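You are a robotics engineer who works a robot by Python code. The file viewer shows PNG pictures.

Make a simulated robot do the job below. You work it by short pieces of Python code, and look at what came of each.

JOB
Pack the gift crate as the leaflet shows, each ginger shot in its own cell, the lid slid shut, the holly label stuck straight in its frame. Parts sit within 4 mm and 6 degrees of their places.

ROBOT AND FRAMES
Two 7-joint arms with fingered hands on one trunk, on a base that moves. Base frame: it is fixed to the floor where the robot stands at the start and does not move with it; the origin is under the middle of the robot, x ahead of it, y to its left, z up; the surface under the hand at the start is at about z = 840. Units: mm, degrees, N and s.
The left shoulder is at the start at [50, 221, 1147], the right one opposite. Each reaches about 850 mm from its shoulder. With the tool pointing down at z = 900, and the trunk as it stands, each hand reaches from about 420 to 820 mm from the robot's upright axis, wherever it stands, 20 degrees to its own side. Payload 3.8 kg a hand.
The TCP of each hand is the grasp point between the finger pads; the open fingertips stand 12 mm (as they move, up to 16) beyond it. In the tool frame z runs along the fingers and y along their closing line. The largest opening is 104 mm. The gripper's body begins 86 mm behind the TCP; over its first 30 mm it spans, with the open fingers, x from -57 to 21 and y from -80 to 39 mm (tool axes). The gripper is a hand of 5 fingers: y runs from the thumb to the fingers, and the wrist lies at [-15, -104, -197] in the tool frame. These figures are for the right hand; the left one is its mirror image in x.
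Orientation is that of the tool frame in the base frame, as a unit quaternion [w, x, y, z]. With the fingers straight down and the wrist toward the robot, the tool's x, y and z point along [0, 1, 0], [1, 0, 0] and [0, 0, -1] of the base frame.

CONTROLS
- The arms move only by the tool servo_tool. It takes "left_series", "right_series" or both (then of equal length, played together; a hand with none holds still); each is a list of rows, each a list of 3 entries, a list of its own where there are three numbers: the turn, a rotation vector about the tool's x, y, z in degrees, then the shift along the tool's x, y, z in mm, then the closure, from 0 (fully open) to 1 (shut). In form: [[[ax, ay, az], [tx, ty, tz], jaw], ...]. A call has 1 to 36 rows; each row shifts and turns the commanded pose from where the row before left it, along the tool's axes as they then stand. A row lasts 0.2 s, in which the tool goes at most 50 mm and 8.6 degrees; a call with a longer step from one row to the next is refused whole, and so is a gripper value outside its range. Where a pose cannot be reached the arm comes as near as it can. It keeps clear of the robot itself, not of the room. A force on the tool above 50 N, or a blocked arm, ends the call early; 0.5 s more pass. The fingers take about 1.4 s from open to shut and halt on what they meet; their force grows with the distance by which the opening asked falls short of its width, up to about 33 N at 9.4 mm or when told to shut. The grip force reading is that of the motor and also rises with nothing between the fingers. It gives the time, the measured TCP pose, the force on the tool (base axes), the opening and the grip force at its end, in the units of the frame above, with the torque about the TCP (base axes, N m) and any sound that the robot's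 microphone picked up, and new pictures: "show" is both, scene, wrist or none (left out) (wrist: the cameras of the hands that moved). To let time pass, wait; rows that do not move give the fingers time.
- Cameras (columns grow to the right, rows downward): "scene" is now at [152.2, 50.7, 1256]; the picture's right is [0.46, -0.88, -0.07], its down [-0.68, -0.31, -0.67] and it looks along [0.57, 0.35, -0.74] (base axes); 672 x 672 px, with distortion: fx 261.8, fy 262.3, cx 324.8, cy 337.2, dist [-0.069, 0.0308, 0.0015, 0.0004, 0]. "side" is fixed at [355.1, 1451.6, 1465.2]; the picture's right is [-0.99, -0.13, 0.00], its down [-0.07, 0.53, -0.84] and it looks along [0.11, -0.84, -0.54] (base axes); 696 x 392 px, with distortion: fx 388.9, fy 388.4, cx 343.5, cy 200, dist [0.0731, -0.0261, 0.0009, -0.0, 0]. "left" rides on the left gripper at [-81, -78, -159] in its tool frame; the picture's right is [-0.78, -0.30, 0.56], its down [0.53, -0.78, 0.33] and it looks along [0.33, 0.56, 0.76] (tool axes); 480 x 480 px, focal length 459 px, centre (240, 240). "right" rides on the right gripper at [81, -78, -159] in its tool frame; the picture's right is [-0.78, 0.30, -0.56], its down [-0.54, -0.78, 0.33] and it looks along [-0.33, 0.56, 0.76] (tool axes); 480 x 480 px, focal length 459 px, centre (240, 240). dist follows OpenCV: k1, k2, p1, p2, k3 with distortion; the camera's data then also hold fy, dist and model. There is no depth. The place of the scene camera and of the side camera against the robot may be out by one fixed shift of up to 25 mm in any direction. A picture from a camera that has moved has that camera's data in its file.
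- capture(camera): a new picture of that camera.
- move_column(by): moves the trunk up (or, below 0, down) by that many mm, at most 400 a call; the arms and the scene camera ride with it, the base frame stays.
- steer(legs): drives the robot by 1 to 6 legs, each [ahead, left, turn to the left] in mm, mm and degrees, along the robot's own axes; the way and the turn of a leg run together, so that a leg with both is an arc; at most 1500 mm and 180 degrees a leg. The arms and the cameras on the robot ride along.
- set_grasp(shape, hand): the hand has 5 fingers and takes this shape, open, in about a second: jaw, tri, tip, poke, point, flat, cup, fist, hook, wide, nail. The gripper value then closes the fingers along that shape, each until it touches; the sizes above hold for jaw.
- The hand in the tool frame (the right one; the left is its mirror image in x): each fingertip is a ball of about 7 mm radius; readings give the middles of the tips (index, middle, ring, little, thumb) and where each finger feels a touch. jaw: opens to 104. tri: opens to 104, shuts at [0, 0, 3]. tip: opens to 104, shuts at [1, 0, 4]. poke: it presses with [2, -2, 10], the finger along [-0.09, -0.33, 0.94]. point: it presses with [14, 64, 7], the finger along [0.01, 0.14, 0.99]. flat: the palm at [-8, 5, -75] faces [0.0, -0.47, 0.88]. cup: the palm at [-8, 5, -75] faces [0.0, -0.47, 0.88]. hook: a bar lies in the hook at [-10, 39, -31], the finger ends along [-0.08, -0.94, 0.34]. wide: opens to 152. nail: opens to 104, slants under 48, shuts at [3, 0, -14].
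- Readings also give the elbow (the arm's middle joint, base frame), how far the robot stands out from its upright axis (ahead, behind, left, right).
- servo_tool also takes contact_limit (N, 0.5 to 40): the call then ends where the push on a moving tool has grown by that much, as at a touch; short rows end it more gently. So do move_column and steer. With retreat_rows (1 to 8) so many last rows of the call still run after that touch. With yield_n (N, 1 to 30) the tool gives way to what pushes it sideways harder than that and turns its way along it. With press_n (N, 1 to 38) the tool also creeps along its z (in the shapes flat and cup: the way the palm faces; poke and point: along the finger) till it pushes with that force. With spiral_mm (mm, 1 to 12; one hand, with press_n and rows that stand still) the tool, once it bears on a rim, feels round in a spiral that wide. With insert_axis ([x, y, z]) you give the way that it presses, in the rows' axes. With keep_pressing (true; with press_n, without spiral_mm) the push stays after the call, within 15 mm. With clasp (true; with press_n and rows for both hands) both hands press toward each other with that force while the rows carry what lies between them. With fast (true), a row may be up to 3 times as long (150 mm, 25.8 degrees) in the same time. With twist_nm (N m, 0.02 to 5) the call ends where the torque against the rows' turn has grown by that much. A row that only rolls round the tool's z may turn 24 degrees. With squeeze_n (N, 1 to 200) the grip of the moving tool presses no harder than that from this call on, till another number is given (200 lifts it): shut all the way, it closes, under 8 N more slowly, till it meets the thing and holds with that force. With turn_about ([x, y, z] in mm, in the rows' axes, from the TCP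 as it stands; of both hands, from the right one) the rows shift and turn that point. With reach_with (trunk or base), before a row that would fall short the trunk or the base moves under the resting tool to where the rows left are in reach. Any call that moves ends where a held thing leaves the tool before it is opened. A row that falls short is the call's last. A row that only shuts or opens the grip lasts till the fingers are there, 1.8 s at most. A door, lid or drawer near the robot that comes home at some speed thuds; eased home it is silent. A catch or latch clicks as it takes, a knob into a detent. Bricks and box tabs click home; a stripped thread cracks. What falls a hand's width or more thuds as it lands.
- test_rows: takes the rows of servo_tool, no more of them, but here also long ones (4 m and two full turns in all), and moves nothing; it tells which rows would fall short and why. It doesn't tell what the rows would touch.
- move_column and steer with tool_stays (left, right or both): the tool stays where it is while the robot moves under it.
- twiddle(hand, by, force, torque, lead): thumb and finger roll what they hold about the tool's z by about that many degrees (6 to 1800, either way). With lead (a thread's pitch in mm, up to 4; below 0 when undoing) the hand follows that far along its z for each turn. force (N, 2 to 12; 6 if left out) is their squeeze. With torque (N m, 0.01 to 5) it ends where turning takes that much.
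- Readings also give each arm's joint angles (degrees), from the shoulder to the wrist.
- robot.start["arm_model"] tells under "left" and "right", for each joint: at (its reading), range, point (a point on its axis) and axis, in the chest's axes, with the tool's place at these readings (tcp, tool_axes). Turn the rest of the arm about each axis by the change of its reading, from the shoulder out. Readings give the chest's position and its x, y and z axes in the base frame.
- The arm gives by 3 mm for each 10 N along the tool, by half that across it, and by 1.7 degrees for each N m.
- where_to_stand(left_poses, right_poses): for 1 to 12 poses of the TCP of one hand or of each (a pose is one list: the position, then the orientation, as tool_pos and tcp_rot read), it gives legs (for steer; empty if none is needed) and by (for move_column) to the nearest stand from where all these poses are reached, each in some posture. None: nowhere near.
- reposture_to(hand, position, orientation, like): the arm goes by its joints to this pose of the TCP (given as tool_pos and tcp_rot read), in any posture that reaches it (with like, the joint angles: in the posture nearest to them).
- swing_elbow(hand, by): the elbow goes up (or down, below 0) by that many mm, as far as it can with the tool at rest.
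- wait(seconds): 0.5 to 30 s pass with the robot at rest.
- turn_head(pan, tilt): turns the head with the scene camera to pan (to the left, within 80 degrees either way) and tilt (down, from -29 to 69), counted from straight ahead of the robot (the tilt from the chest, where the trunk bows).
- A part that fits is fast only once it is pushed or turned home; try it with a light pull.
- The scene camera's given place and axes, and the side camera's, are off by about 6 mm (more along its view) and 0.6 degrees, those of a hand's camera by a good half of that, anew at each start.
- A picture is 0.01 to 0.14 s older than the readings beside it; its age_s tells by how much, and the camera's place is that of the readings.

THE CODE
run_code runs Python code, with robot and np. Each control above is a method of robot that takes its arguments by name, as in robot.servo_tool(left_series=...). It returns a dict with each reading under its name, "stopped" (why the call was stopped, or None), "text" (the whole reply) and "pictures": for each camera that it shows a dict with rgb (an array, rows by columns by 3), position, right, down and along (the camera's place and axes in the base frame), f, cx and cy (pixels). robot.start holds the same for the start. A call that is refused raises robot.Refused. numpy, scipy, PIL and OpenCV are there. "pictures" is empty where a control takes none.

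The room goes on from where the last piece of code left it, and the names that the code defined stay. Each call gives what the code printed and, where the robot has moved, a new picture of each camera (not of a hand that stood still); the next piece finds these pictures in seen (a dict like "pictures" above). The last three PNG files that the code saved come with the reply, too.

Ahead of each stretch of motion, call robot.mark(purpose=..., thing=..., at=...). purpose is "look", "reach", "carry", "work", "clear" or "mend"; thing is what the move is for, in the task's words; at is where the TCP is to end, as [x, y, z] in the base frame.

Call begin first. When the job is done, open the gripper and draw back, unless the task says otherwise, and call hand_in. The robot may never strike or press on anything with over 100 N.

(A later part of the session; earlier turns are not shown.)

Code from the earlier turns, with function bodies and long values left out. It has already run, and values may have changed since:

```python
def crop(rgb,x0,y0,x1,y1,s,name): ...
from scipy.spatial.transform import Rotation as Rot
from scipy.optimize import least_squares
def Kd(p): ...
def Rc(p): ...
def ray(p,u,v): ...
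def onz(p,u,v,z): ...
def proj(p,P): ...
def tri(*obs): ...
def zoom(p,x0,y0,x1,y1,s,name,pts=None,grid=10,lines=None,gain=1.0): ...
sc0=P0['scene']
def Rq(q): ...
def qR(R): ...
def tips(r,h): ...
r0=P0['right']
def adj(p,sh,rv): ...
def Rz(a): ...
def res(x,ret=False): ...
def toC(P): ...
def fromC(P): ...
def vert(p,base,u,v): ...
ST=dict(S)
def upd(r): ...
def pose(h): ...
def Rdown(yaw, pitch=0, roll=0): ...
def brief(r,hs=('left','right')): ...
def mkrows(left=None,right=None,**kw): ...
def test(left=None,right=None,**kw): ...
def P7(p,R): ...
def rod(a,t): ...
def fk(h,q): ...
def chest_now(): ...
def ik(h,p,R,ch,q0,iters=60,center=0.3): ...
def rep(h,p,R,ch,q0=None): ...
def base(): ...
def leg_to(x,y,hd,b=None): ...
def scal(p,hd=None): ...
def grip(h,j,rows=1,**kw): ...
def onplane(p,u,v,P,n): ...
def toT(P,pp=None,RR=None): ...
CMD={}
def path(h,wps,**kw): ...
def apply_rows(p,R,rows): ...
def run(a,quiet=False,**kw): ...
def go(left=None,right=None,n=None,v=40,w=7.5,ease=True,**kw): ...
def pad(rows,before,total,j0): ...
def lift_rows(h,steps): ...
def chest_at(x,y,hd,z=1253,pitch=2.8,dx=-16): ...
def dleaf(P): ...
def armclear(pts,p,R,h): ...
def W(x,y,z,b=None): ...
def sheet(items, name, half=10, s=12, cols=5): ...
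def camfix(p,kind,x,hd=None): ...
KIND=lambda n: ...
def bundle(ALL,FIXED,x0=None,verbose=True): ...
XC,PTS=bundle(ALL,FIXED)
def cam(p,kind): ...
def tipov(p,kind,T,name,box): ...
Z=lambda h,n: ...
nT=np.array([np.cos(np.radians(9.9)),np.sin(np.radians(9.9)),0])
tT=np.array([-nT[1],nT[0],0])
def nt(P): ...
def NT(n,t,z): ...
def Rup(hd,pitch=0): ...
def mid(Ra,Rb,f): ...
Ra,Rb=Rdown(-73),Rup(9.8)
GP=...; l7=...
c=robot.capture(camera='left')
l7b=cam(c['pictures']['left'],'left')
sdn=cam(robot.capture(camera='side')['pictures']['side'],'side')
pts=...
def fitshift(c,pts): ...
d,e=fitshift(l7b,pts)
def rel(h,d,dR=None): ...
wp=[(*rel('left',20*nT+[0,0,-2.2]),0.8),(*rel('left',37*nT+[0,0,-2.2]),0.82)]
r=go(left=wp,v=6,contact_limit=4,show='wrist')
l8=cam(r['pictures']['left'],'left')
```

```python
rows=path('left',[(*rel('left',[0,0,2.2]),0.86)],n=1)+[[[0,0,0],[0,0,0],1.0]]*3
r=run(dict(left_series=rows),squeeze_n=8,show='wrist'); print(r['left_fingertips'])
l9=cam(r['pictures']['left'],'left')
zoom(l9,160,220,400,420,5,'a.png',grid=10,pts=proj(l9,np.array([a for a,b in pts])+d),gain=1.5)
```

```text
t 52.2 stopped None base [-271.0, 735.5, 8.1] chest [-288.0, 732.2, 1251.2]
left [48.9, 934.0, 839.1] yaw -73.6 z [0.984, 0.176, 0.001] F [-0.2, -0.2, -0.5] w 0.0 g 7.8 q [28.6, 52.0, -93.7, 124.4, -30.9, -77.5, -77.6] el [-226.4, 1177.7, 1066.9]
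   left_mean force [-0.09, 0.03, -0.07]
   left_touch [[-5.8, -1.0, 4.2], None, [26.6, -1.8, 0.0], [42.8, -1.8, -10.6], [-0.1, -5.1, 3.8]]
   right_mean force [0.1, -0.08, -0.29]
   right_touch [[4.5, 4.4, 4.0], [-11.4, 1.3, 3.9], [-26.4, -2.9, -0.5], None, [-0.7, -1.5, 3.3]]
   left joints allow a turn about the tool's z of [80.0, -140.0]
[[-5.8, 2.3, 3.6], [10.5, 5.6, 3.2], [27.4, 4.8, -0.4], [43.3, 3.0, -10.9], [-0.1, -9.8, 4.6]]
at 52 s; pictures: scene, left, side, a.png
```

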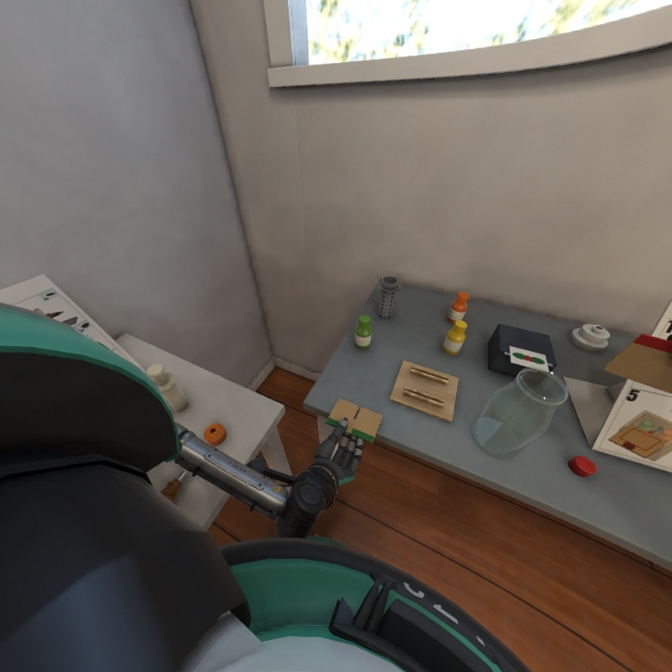

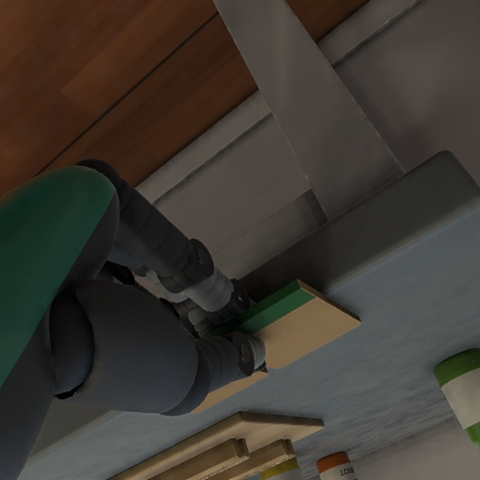

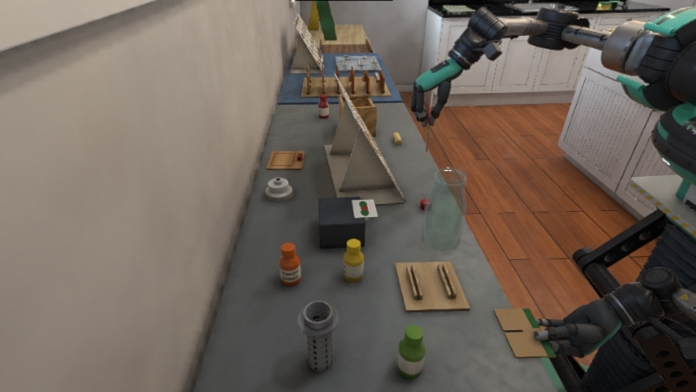

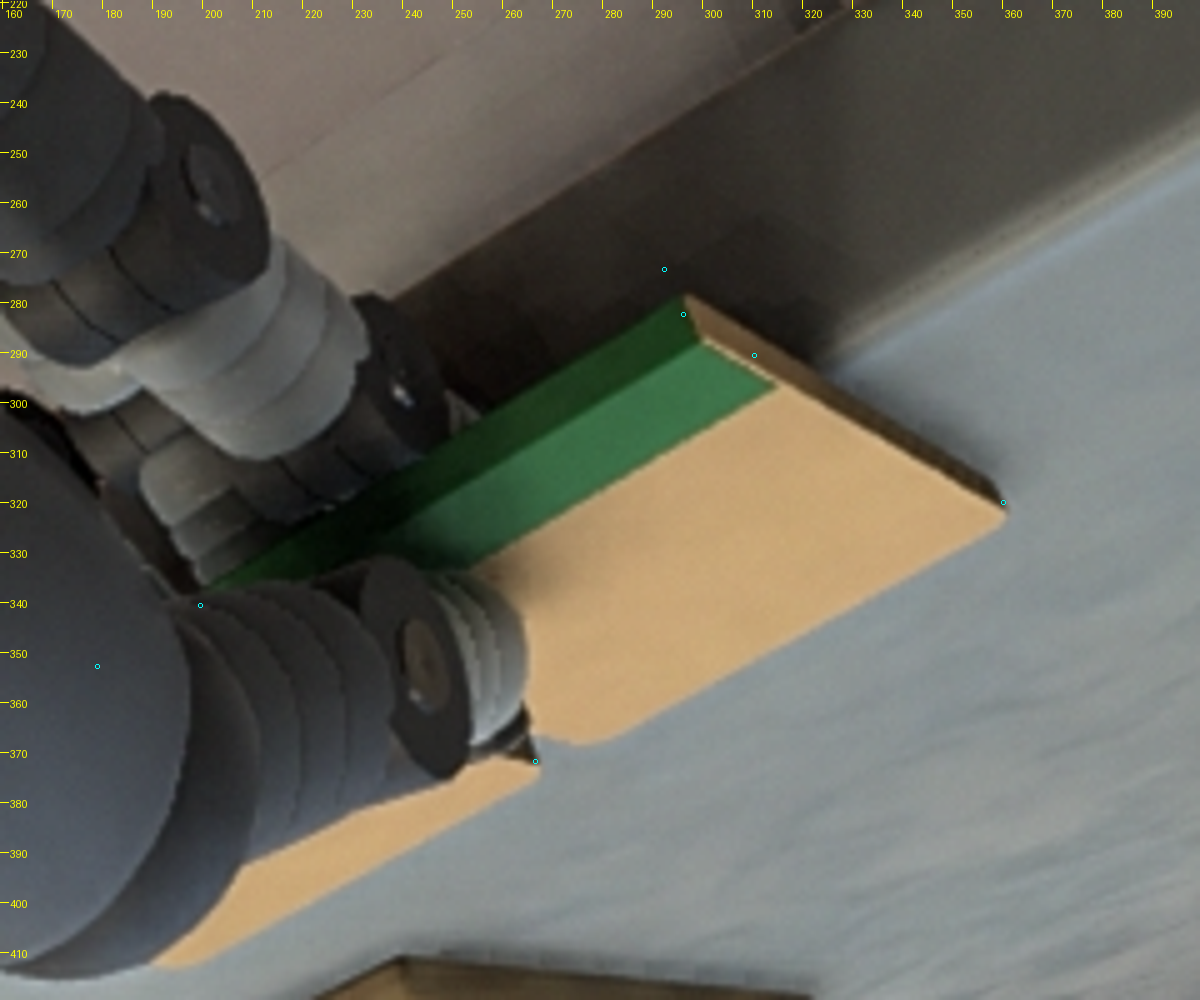

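```python
r=go(left=[rel('left',[0,0,14])],v=4,show='wrist'); print(r['left_fingertips'])
l10=cam(r['pictures']['left'],'left')
zoom(l10,160,220,400,430,5,'a.png',grid=10,gain=1.5)
Rc_=Rdown(-70)
wp=[(NT(-12,13,895),Rb),(NT(45,10,925),mid(Rb,Rc_,0.15)),(NT(80,10,950),mid(Rb,Rc_,0.6)),(NT(90,20,985),Rc_),(W(480,270,1115),Rdown(-72))]
test(left=wp,v=22,w=6)
```

```text
t 53.5 stopped None base [-271.0, 735.5, 8.1] chest [-287.9, 732.1, 1251.2]
left [50.1, 933.2, 853.5] yaw -84.9 z [0.984, 0.177, -0.001] F [-0.5, 0.8, -0.8] w 0.0 g 8.1 q [29.1, 52.9, -93.1, 127.0, -29.7, -78.4, -79.0] el [-221.2, 1183.8, 1073.8]
   left_touch [[-6.7, -1.2, 3.7], [11.6, -0.9, 2.3], [26.8, -1.1, -0.5], [42.8, -1.7, -10.7], [-0.5, -5.3, 4.2]]
   right_touch [[4.1, 3.6, 3.2], [-11.7, 0.7, 5.0], [-27.2, -2.2, 0.5], None, [-2.7, -0.9, 2.7]]
   left joints allow a turn about the tool's z of [80.0, -140.0]
[[-5.8, 2.3, 3.6], [10.5, 5.6, 3.2], [27.4, 4.8, -0.4], [43.3, 3.0, -10.9], [-0.1, -9.8, 4.6]]
every row is in reach
left fingertips at the last pose, as now bent (base frame): [[158.0, 1068.0, 1108.0], [174.0, 1072.0, 1109.0], [190.0, 1077.0, 1112.0], [204.0, 1084.0, 1123.0], [159.0, 1082.0, 1108.0]]
at 53 s; pictures: scene, left, side, a.png
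```

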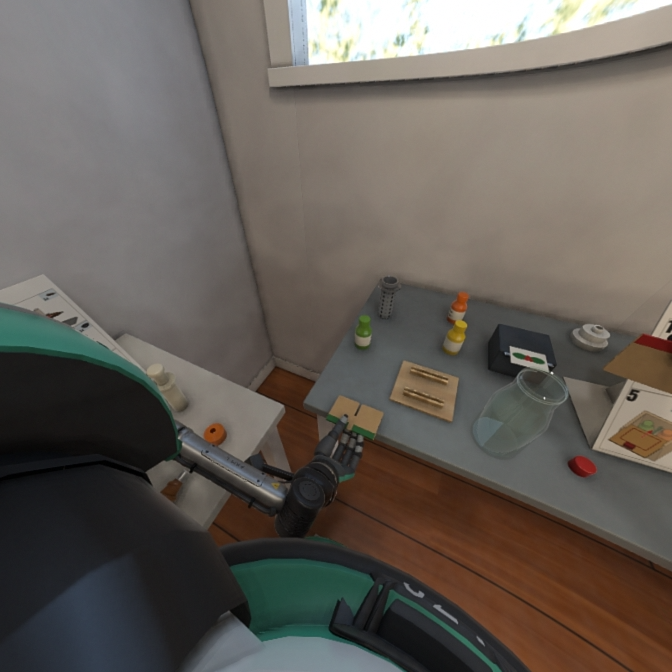

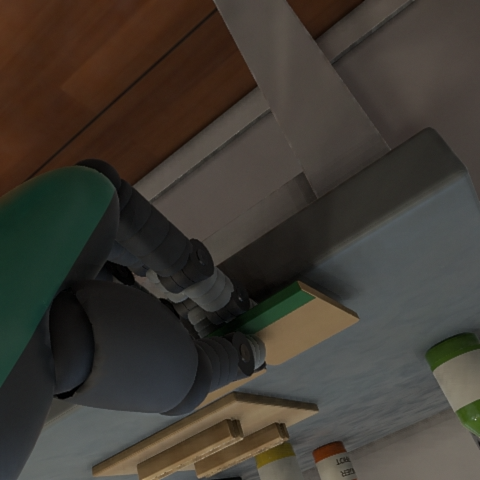

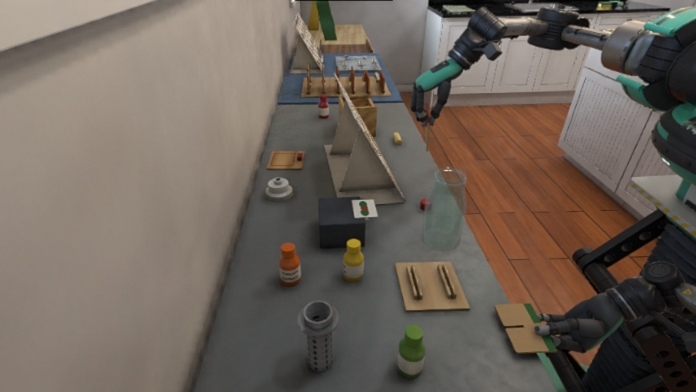

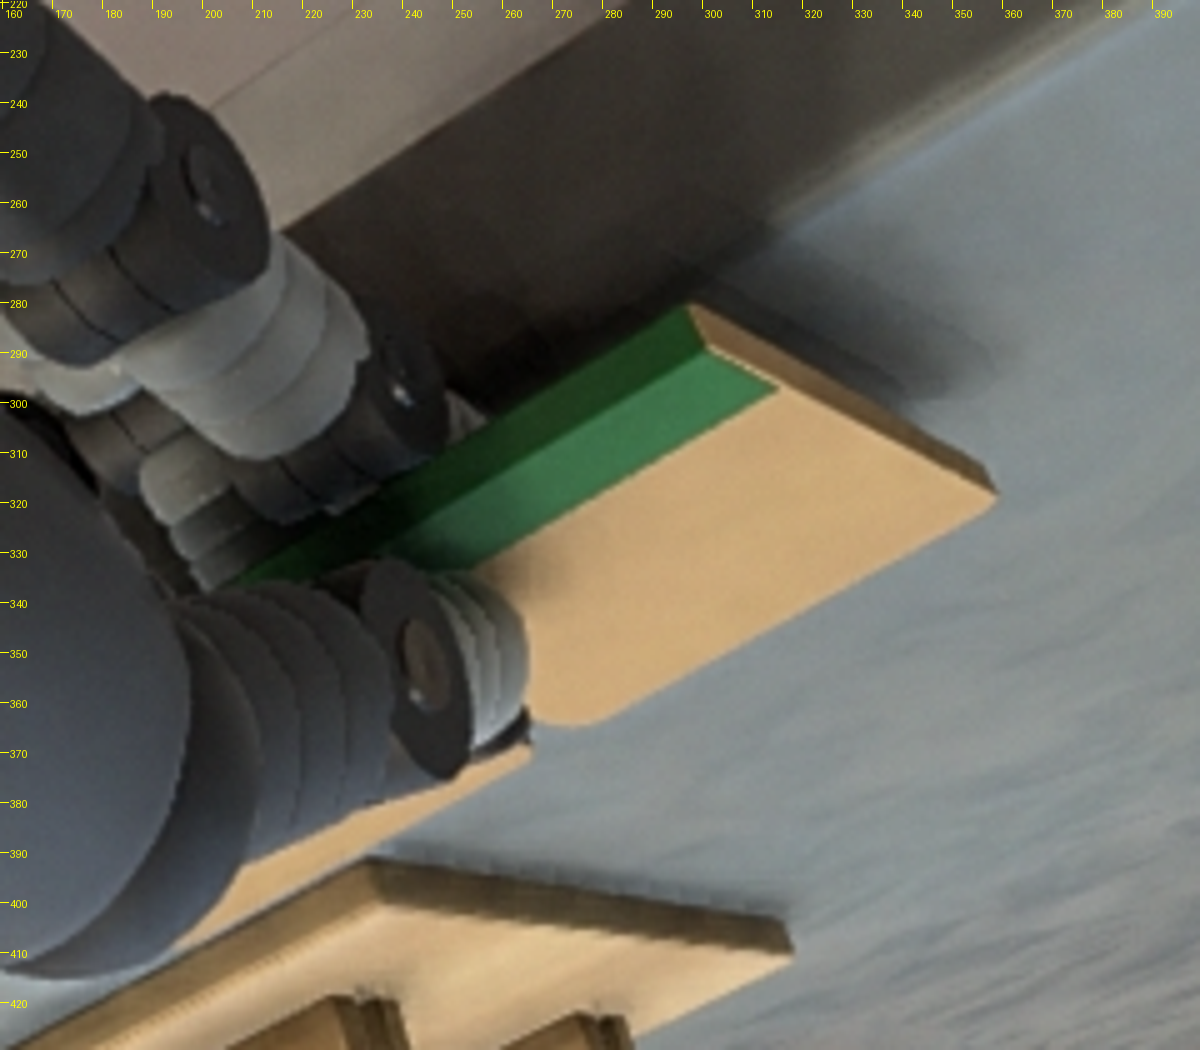

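```python
robot.mark(purpose='carry',thing='green divider',at=list(map(float,W(485,235,1115))))
wp=[(NT(-12,13,897),Rb),(NT(45,10,925),mid(Rb,Rc_,0.15)),(NT(80,10,950),mid(Rb,Rc_,0.6)),(NT(95,20,990),Rc_),(W(485,235,1115),Rdown(-74))]
t=test(left=wp,v=22,w=6)
if t['text'].startswith('every row'):
    r=go(left=wp,v=22,w=6,show='wrist'); print(r['left_fingertips'])
    l11=cam(r['pictures']['left'],'left')
    zoom(l11,160,220,400,430,5,'a.png',grid=10,gain=1.2)
```

```text
every row is in reach
left fingertips at the last pose, as now bent (base frame): [[168.0, 1034.0, 1108.0], [185.0, 1037.0, 1109.0], [200.0, 1042.0, 1112.0], [215.0, 1048.0, 1123.0], [170.0, 1049.0, 1108.0]]
t 59.8 stopped None base [-271.0, 735.5, 8.1] chest [-287.8, 732.3, 1251.5]
left [172.0, 1040.9, 1112.7] yaw -73.2 z [0.003, -0.004, -1.0] F [-0.2, 0.9, 0.0] w 0.0 g 8.4 q [54.7, 45.4, -23.6, 90.8, 92.0, -101.1, -48.1] el [-124.5, 1179.9, 1143.3]
   left_touch [[-6.5, -0.6, 4.4], [9.9, -1.4, 2.7], [27.8, -0.3, 0.6], [43.5, -2.0, -12.1], [-0.4, -4.7, 3.3]]
   right_touch [[5.5, 3.8, 3.4], [-10.5, -0.2, 3.8], [-27.2, -1.4, 0.4], None, [-1.0, -2.4, 2.8]]
   left joints allow a turn about the tool's z of [120.0, -230.0]
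[[-5.9, 3.9, 3.7], [11.4, 5.4, 2.4], [26.7, 5.0, 0.2], [44.1, 3.0, -12.0], [-1.6, -10.1, 4.1]]
at 60 s; pictures: scene, left, side, a.png
```

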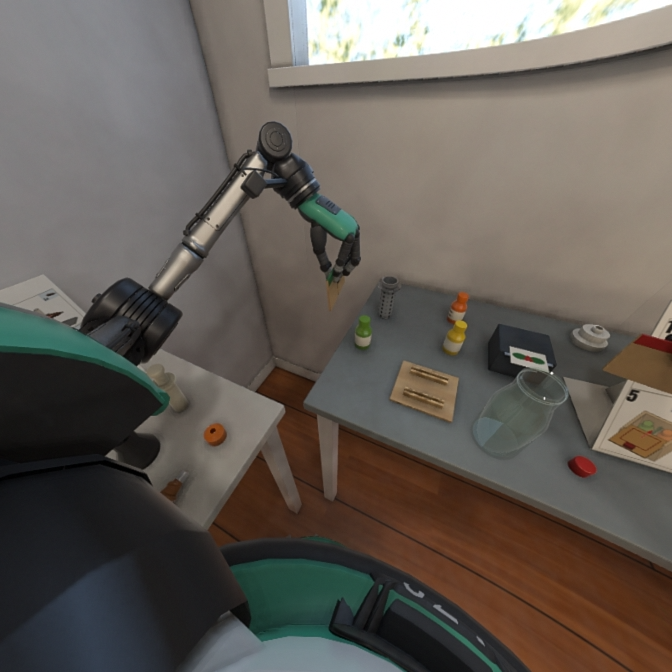

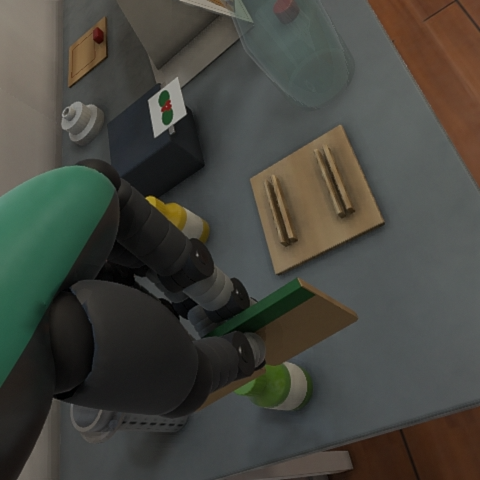

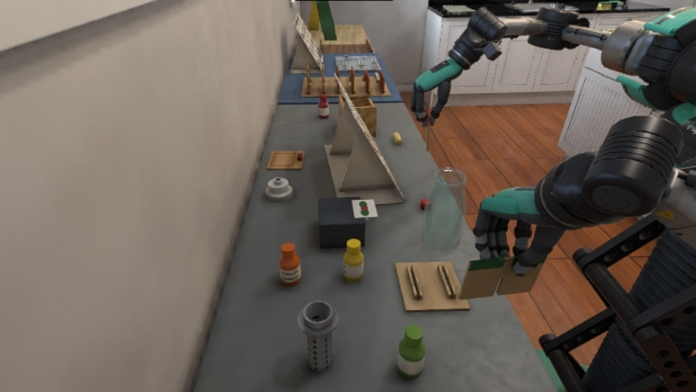

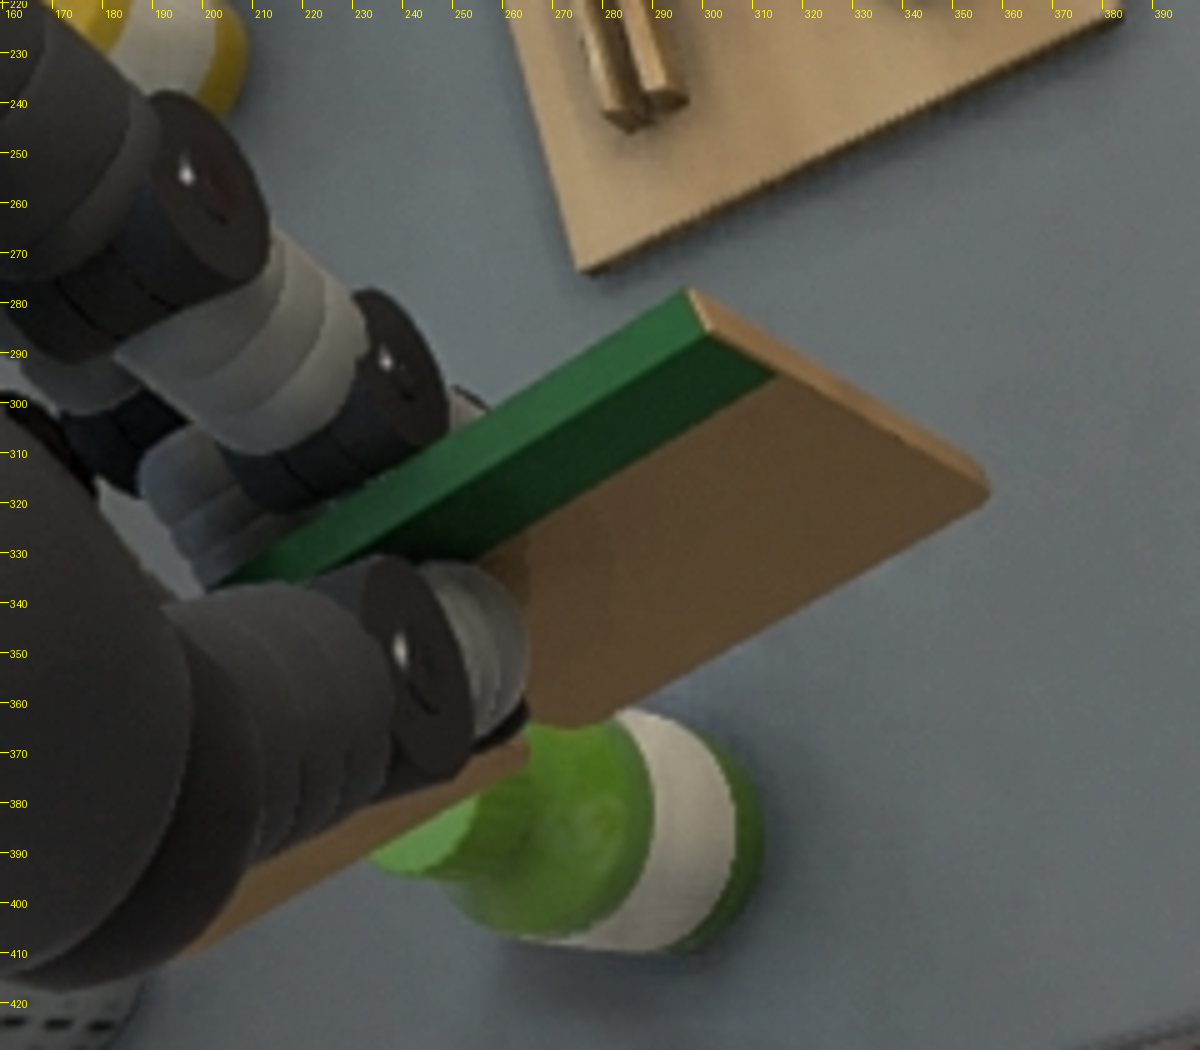

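```python
robot.mark(purpose='carry',thing='red and green dividers',at=list(map(float,W(500,-250,1112,(-60,-110,9)))))
def drive(x,y,hd,**kw):
    r=upd(robot.steer(legs=[leg_to(x,y,hd)],**kw)); CMD.clear(); brief(r); return r
r=drive(-62,-110,9)
```

```text
t 65.6 stopped None base [-60.5, -132.1, 8.9] chest [-73.5, -135.3, 1252.9]
left [381.5, 181.0, 1111.1] yaw -72.8 z [0.003, -0.004, -1.0] F [0.0, 0.1, -0.1] w 0.0 g 8.3 q [54.9, 45.2, -23.7, 90.5, 92.0, -101.4, -48.5] el [82.4, 313.6, 1142.4]
right [475.8, -301.1, 1113.0] yaw 10.7 z [-0.007, 0.004, -1.0] F [-0.1, 0.0, 0.1] w 0.1 g 18.1 q [100.0, 69.7, -87.9, 115.7, -110.2, 71.0, -132.1] el [170.2, -586.6, 1267.0]
   left_touch [[-5.6, 1.0, 5.0], [9.9, -1.2, 3.4], [26.2, -1.6, -0.1], [42.9, -3.6, -11.3], [-0.6, -4.4, 2.4]]
   right_touch [[7.9, 3.6, 4.3], [-10.8, 0.1, 3.4], [-27.1, -2.6, -0.7], None, [0.1, -2.1, 3.1]]
at 66 s; pictures: scene, right, left, side
```

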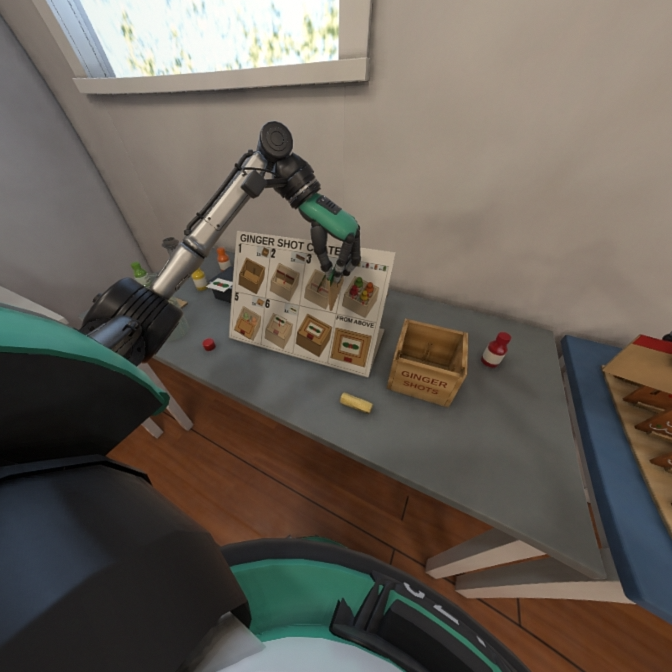

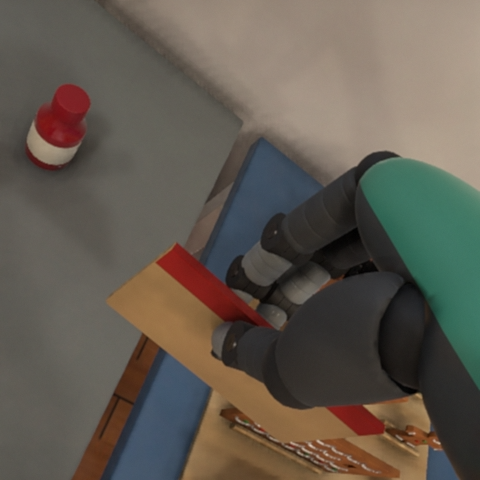

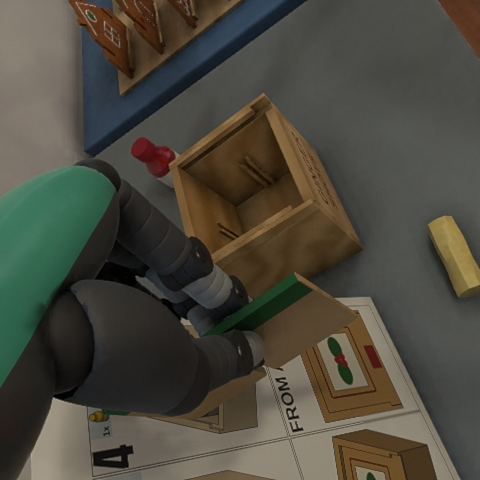

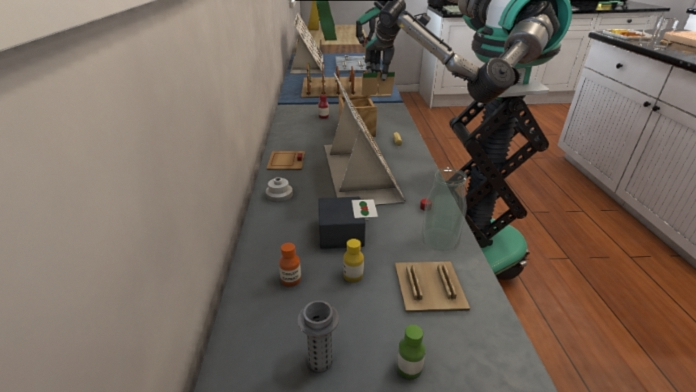

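```python
P3=dict(seen); r7=cam(P3['right'],'right'); l12=cam(P3['left'],'left'); sc3=cam(P3['scene'],'scene')
zoom(r7,95,230,400,455,4,'a.png',grid=10,gain=1.3)
zoom(l12,155,80,375,290,5.5,'b.png',grid=10,gain=1.8)
zoom(sc3,335,255,525,415,6,'c.png',grid=10,gain=1.4)
```

```text
at 66 s; pictures: a.png, b.png, c.png
```

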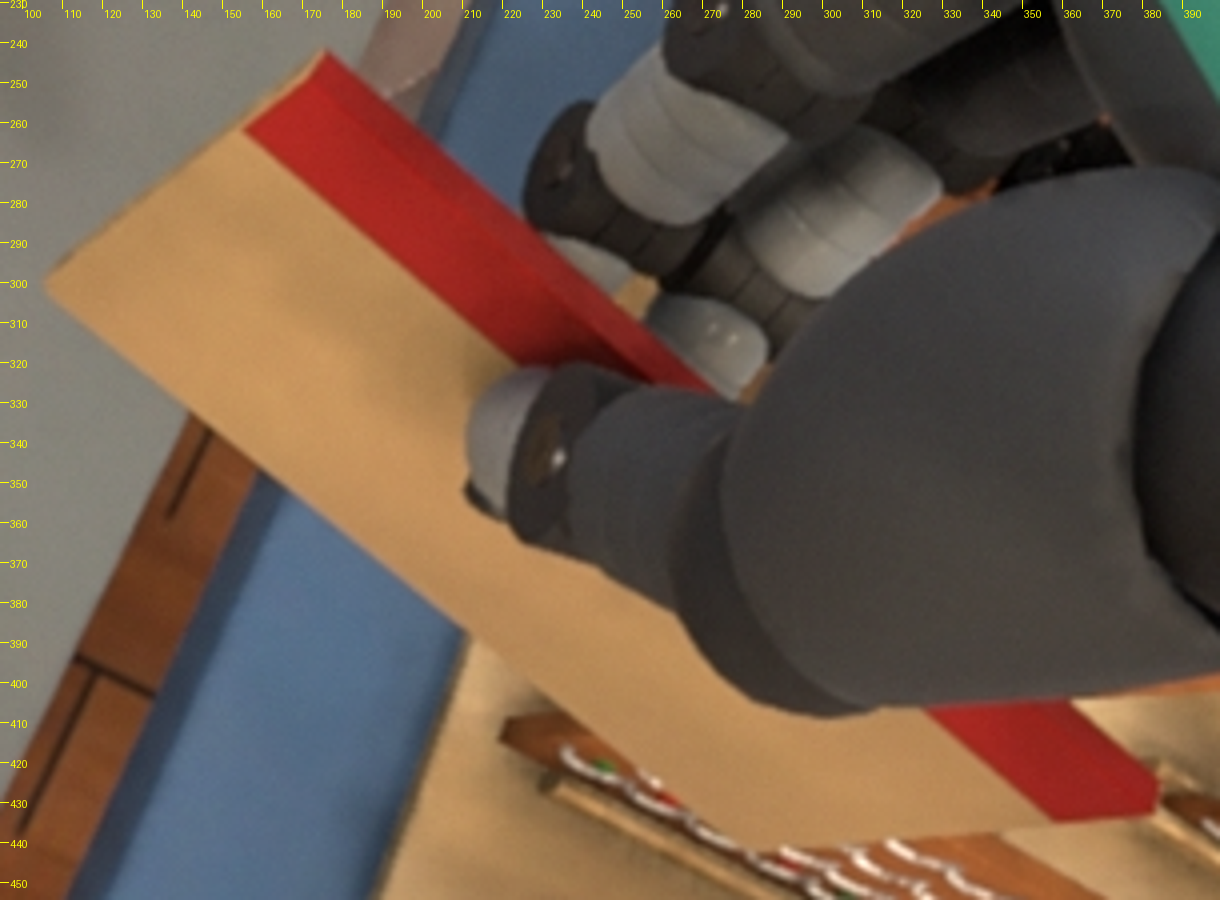

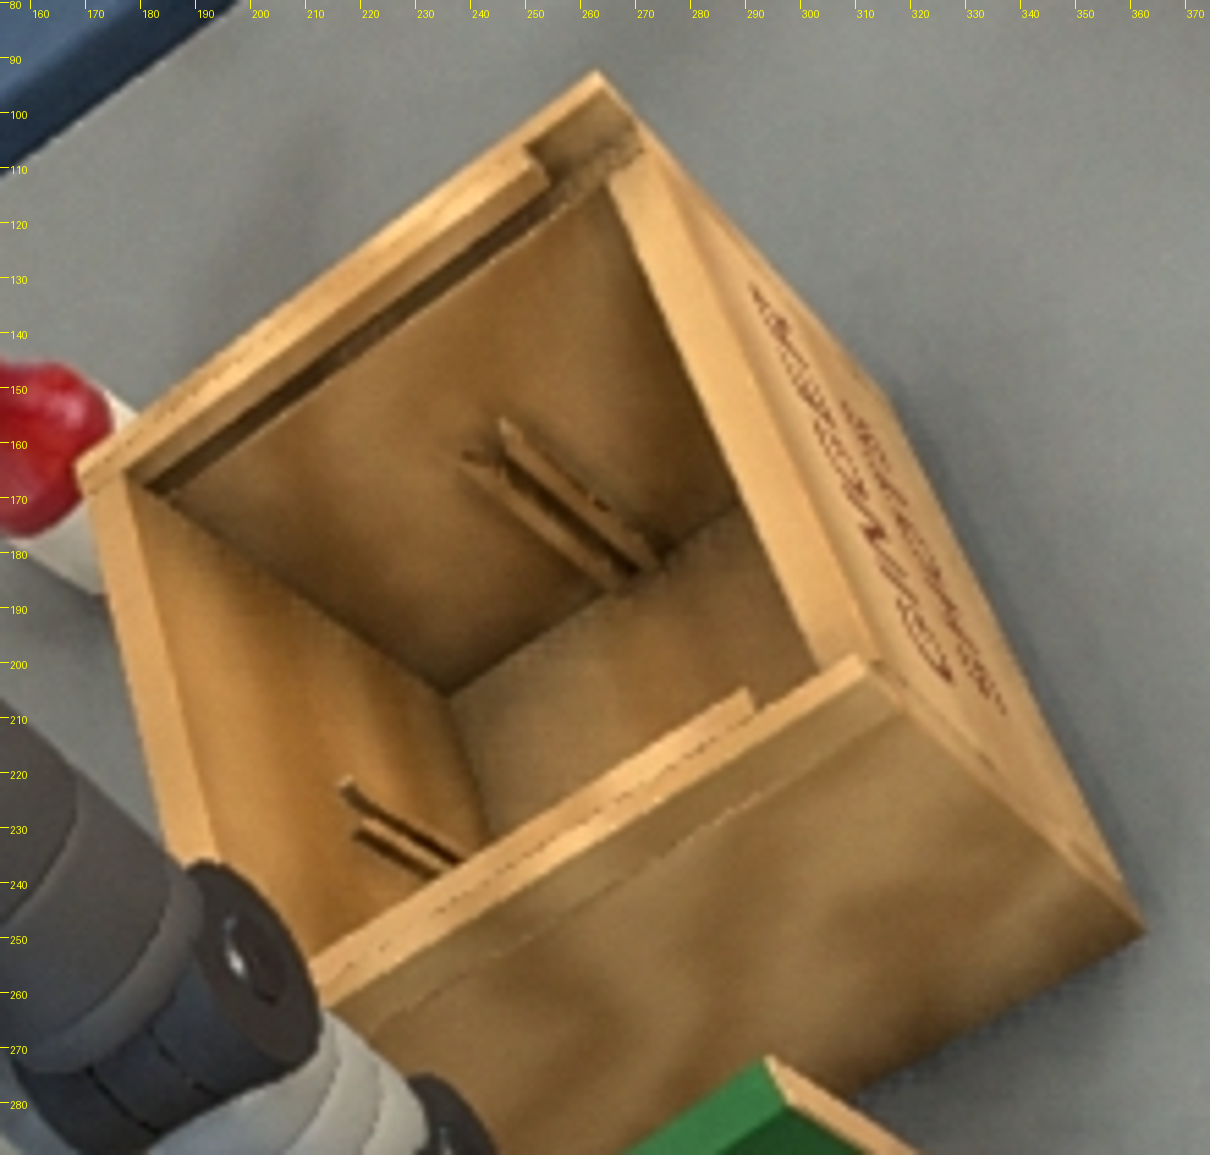

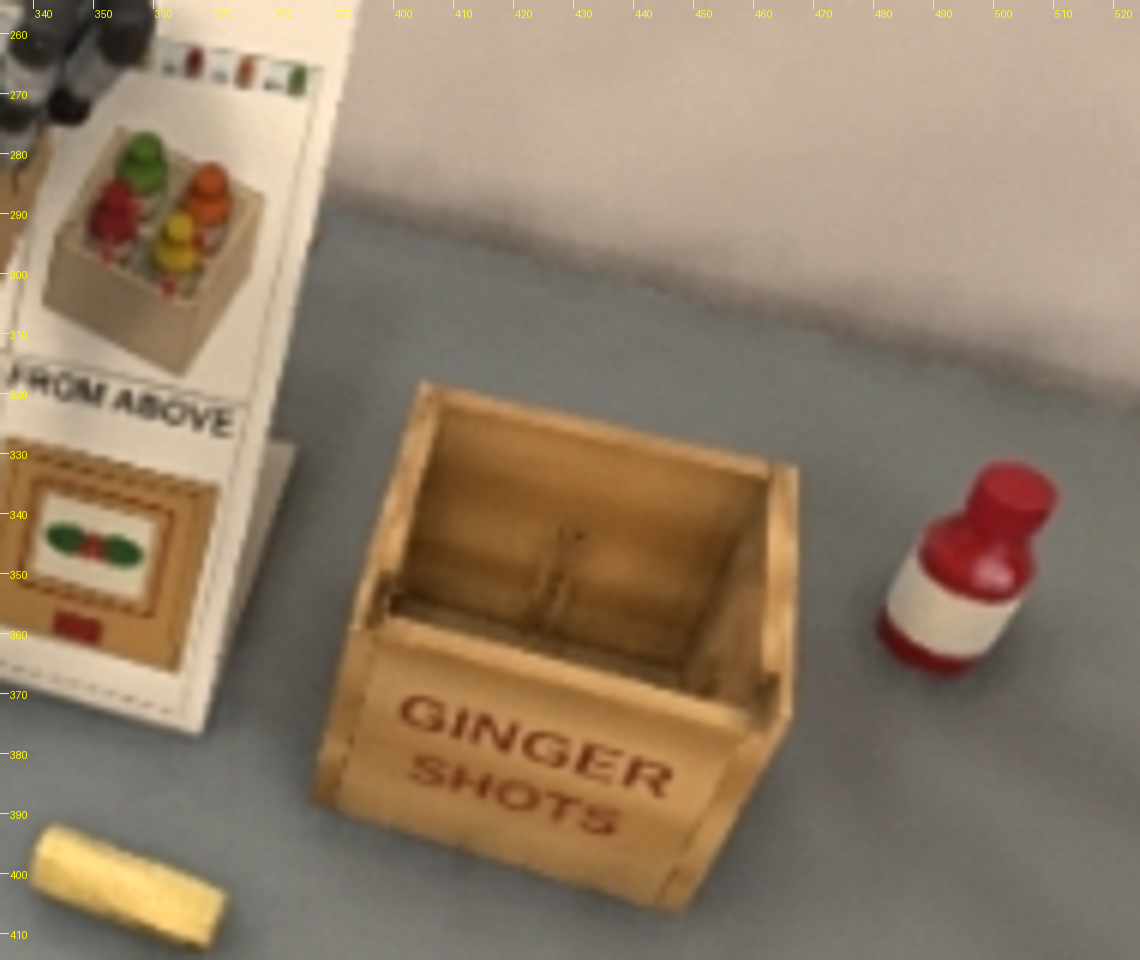

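```python
def cpts(m):
    Wd,D,H,tw,th,fl,Hl,lip=m
    return dict(FRt=(-D/2,-Wd/2,H),BRt=(D/2,-Wd/2,H),FLt=(-D/2,Wd/2,H),BLt=(D/2,Wd/2,H),FLti=(-D/2,Wd/2-th,H),FRti=(-D/2,-Wd/2+th,H),FLb=(-D/2,Wd/2,0),FRb=(-D/2,-Wd/2,0),BLb=(D/2,Wd/2,0),
      iBRf=(D/2-tw,-Wd/2+tw,fl),iBLf=(D/2-tw,Wd/2-tw,fl),iBRt=(D/2-tw,-Wd/2+tw,H),iBLt=(D/2-tw,Wd/2-tw,H),lipL=(-D/2+lip,Wd/2-tw,H),lipR=(-D/2+lip,-Wd/2+tw,H),lipRo=(-D/2+lip,-Wd/2+th,H),lipLo=(-D/2+lip,Wd/2-th,H),iFRl=(-D/2+tw,-Wd/2+tw,Hl),iFLl=(-D/2+tw,Wd/2-tw,Hl),ledR=(-D/2,-Wd/2+th,Hl),ledL=(-D/2,Wd/2-th,Hl))
CV=[(l12,dict(FRt=(263.2,92.2),BRt=(168,164.3),FLt=(313.2,203.5),FLti=(310.3,198.3),FLb=(363,249),FRb=(317,152.5),iBRf=(236,206),iBRt=(177.3,165.3),lipL=(289.8,204.3),lipRo=(249.5,106.3),iFRl=(264.7,113),ledR=(271.5,107))),
(cam(r0,'right'),dict(BLt=(93.5,326),BRt=(251.5,364),iBRf=(182,385),iBLt=(103,343),iBRt=(240,374),BLb=(54,351))),
(sc3,dict(BLt=(404.7,317.7),BRt=(467.5,332.5),FRt=(466.5,374),FLb=(386.3,388),FRb=(448,406.7))),
(camfix(sc0,'scene',XC,-0.3),dict(BLt=(426.3,289),BRt=(514.5,297.7),FLb=(413,387.5),FRb=(499.5,400.7),FRt=(537,358.3)))]
def fitcrate(CV,m0,c0,free=True):
    def f(z):
        m=z[4:12] if free else m0; Pm=cpts(m); e=[]
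        for i,(c,o) in enumerate(CV):
            dz=z[12+6*i:18+6*i]; cc=adj(c,dz[:3],dz[3:])
            P=np.array([Pm[k] for k in o])@Rz(z[3]).T+z[:3]
            e+=list(((proj(cc,P)-np.array(list(o.values())))/0.6).ravel())+list(dz[:3]/1.5)+list(dz[3:]/.2)
        return np.r_[e,(z[4:12]-m0)/5,(z[2]-841.5)/1.5]
    o=least_squares(f,np.r_[c0,m0,np.zeros(6*len(CV))]); print('cost',round(o.cost,1),len(o.fun),'pose',o.x[:4],'dims',o.x[4:12]); print(np.round(o.x[12:].reshape(-1,6),2).tolist()); return o
o=fitcrate(CV,np.array([144,128,120,10,4.5,8,109,18.]),[481,-13,841,14.6])
CM=o.x[4:12].copy(); CR=dict(c=o.x[:3].copy(),yaw=o.x[3])
l12a=adj(l12,o.x[12:15],o.x[15:18])
nC=lambda v:Rz(CR['yaw'])@np.array(v,float)
for n,uv in dict(flareF=(246,156),flareB=(238.5,162),ribF=(248,162.5),ribB=(244,166),botF=(275,181),botB=(268,187.5),gap=(271,183.5)).items(): print(n,toC(onplane(l12a,*uv,fromC([0,-CM[0]/2+CM[3]+2,0]),nC([0,1,0]))))
for n,uv in dict(flareR=(217.5,221.5),flareL=(219.5,231)).items(): print(n,toC(onplane(l12a,*uv,fromC([CM[1]/2-CM[3]-2,0,0]),nC([1,0,0]))))
# red divider in hand
def camT(c,h):
    p,R=pose(h); q=dict(c); q['position']=(np.array(c['position'])-p)@R
    q['right'],q['down'],q['along']=(R.T@Rc(c)).T; return q
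CT={'right':camT(r7,'right'),'left':camT(l12,'left')}
for h in CT: print(h,CT[h]['position'],np.round(Rc(CT[h]).T,3).tolist())
def withimg(h,p): q=dict(CT[h]); q['rgb']=p['rgb']; return q
def fitplate(h,obs,touch,L,Hh=69,x0=None,freeL=False):
    # plate frame: origin top edge middle, x along, y through (thumb side is -2), z toward the bottom
    c=CT[h]
    def f(z):
        R=Rot.from_rotvec(np.radians(z[3:6])).as_matrix(); LL=z[6]
        P=np.array([(a*LL/2+dx,b,cz) for (a,dx,b,cz),uv in obs])@R.T+z[:3]
        e=list(((proj(c,P)-np.array([uv for _,uv in obs]))/0.7).ravel())
        for t,s in touch: e.append((((np.array(t)-z[:3])@R)[1]-s*2)/0.7)
        return np.r_[e,(LL-L)/(3 if freeL else .05)]
    o=least_squares(f,np.r_[x0 if x0 is not None else [-17 if h=='right' else 17,0,-12,0,0,0],L]); print('plate',o.x,'res',o.fun); return o.x
obs=[((1,-.5,2,0),(175.7,241.3)),((1,-.5,-2,12),(155.3,261.7)),((1,0,-2,67.5),(105,300.7)),((-1,.5,-2,0),(383.3,433)),((-1,.5,-2,12),(358,435)),((-1,0,-2,67.5),(281,442.5)),((-1,.5,2,0),(384.7,425))]
tR=[([5.2,4.1,3.9],1),([-10.5,0.3,3.9],1),([-26.9,-2.9,0],1),([-1.0,-2.0,3.3],-1)]
xr=fitplate('right',obs,tR,122,freeL=True)
```

```text
cost 26.4 89 pose [480.1 -11.5 841.1  14.5] dims [143.2 127.  120.3  10.2   5.2   9.5 105.5  17.9]
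[[0.02, -0.65, -0.56, -0.16, 0.09, 0.04], [0.08, 0.21, 0.53, -0.02, -0.01, 0.13], [-0.18, 0.33, -0.3, -0.09, -0.07, 0.01], [0.08, 0.11, 0.72, -0.01, -0.0, -0.08]]
flareF [ -6.7 -59.4  74.2]
flareB [  4.3 -59.4  73.3]
ribF [ -2.5 -59.4  64. ]
ribB [  3.8 -59.4  63. ]
botF [ -7.  -59.4  10.9]
botB [  5.2 -59.4   8. ]
gap [ -1.3 -59.4  11.2]
flareR [51.3 -6.6 71.3]
flareL [51.3  7.1 73. ]
right [  82.1  -78.3 -157.1] [[-0.777, 0.298, -0.555], [-0.535, -0.777, 0.332], [-0.332, 0.555, 0.762]]
left [ -85.8  -77.8 -159.3] [[-0.779, -0.292, 0.555], [0.531, -0.777, 0.337], [0.333, 0.558, 0.76]]
plate [-16.6  -2.1 -11.3   3.7  -0.3  10.1 122.4] res [-0.1  1.6  1.3 -1.6 -0.8 -0.7 -2.6 -0.   3.2  0.   1.9  0.8 -2.1 -0.6  1.8  0.4 -0.3  0.5  0.1]
at 66 s; pictures: none, as the robot has not moved
```

```python
def tool_for(x,Pw,Rw):
    Rr=Rot.from_rotvec(np.radians(x[3:6])).as_matrix(); Rt=Rw@Rr.T; return np.array(Pw)-Rt@x[:3],Rt
pg,Rg=tool_for(xr,fromC([0,0,120+12+69]),Rdown(CR['yaw'])); print(pg)
robot.mark(purpose='carry',thing='red divider',at=list(map(float,pg-[0,0,122])))
wp=[(pg+[0,-40,45],Rg),(pg,Rg)]
t=test(right=wp+[(pg-[0,0,125],Rg)],v=30)
def platelines(x,h,Hh=69):
    p,R=pose(h); Rr=Rot.from_rotvec(np.radians(x[3:6])).as_matrix(); L=x[6]/2
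    F=lambda y:[p+R@(x[:3]+Rr@np.array(v)) for v in [(L,y,0),(-L,y,0),(-L,y,Hh-2),(-L+2,y,Hh),(L-2,y,Hh),(L,y,Hh-2),(L,y,0)]]
    return [F(-2),F(2)]
def cratelines():
    Wd,D,H,tw,th,fl,Hl,lip=CM; a,b=D/2,Wd/2
    Ls=[[(-a,-b,H),(a,-b,H),(a,b,H),(-a,b,H),(-a,b,0),(-a,-b,0),(-a,-b,H)],[(-a+lip,-b+tw,H),(a-tw,-b+tw,H),(a-tw,b-tw,H),(-a+lip,b-tw,H)],[(-a+tw,-b+tw,Hl),(-a+tw,b-tw,Hl)],[(0,-b+tw,H),(0,-b+tw,fl)],[(0,b-tw,H),(0,b-tw,fl)],[(a-tw,0,H),(a-tw,0,fl)]]
    return [fromC(L) for L in Ls]
def ov(c,Ls,box,s,name,gain=1.4):
    out=[]
    for L in Ls:
        L=np.array(L); D=np.concatenate([np.linspace(L[i],L[i+1],6) for i in range(len(L)-1)]); out.append(proj(c,D))
    zoom(c,*box,s,name,lines=out,gain=gain,grid=10 if box[2]-box[0]<260 else 20)
if t['text'].startswith('every row'):
    r=go(right=wp,v=30,show='both')
    r8=cam(r['pictures']['right'],'right'); l13=cam(robot.capture(camera='left')['pictures']['left'],'left'); sc4=cam(r['pictures']['scene'],'scene')
    Ls=platelines(xr,'right')+cratelines()
    ov(r8,Ls,(0,170,420,480),3,'a.png'); ov(l13,Ls,(130,40,380,290),4.5,'b.png',1.8); ov(sc4,Ls,(370,280,490,415),8,'c.png')
```

```text
[ 475.8    4.8 1031. ]
every row is in reach
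right fingertips at the last pose, as now bent (base frame): [[480.0, 14.0, 902.0], [485.0, -3.0, 901.0], [489.0, -20.0, 907.0], [494.0, -33.0, 919.0], [469.0, 2.0, 902.0]]
t 68.3 stopped None base [-60.5, -132.0, 8.9] chest [-73.8, -137.1, 1255.1]
right [476.0, 5.2, 1030.1] yaw 24.6 z [0.058, 0.027, -0.998] F [0.1, 0.2, 0.3] w 0.1 g 17.8 q [91.2, 20.2, -93.5, 91.5, -127.9, 65.3, -114.7] el [293.1, -377.3, 1245.3]
   left_touch [[-6.1, 0.5, 5.3], [10.0, -0.8, 2.5], [25.6, -2.2, 0.3], [43.0, -2.4, -11.9], [-0.1, -4.7, 3.1]]
   right_touch [[8.0, 2.4, 4.4], [-12.0, 0.0, 4.2], [-25.8, -2.6, -1.2], None, [0.0, -1.6, 2.6]]
   right joints allow a turn about the tool's z of [100.0, -40.0]
at 68 s; pictures: scene, right, side, a.png, b.png, c.png
```

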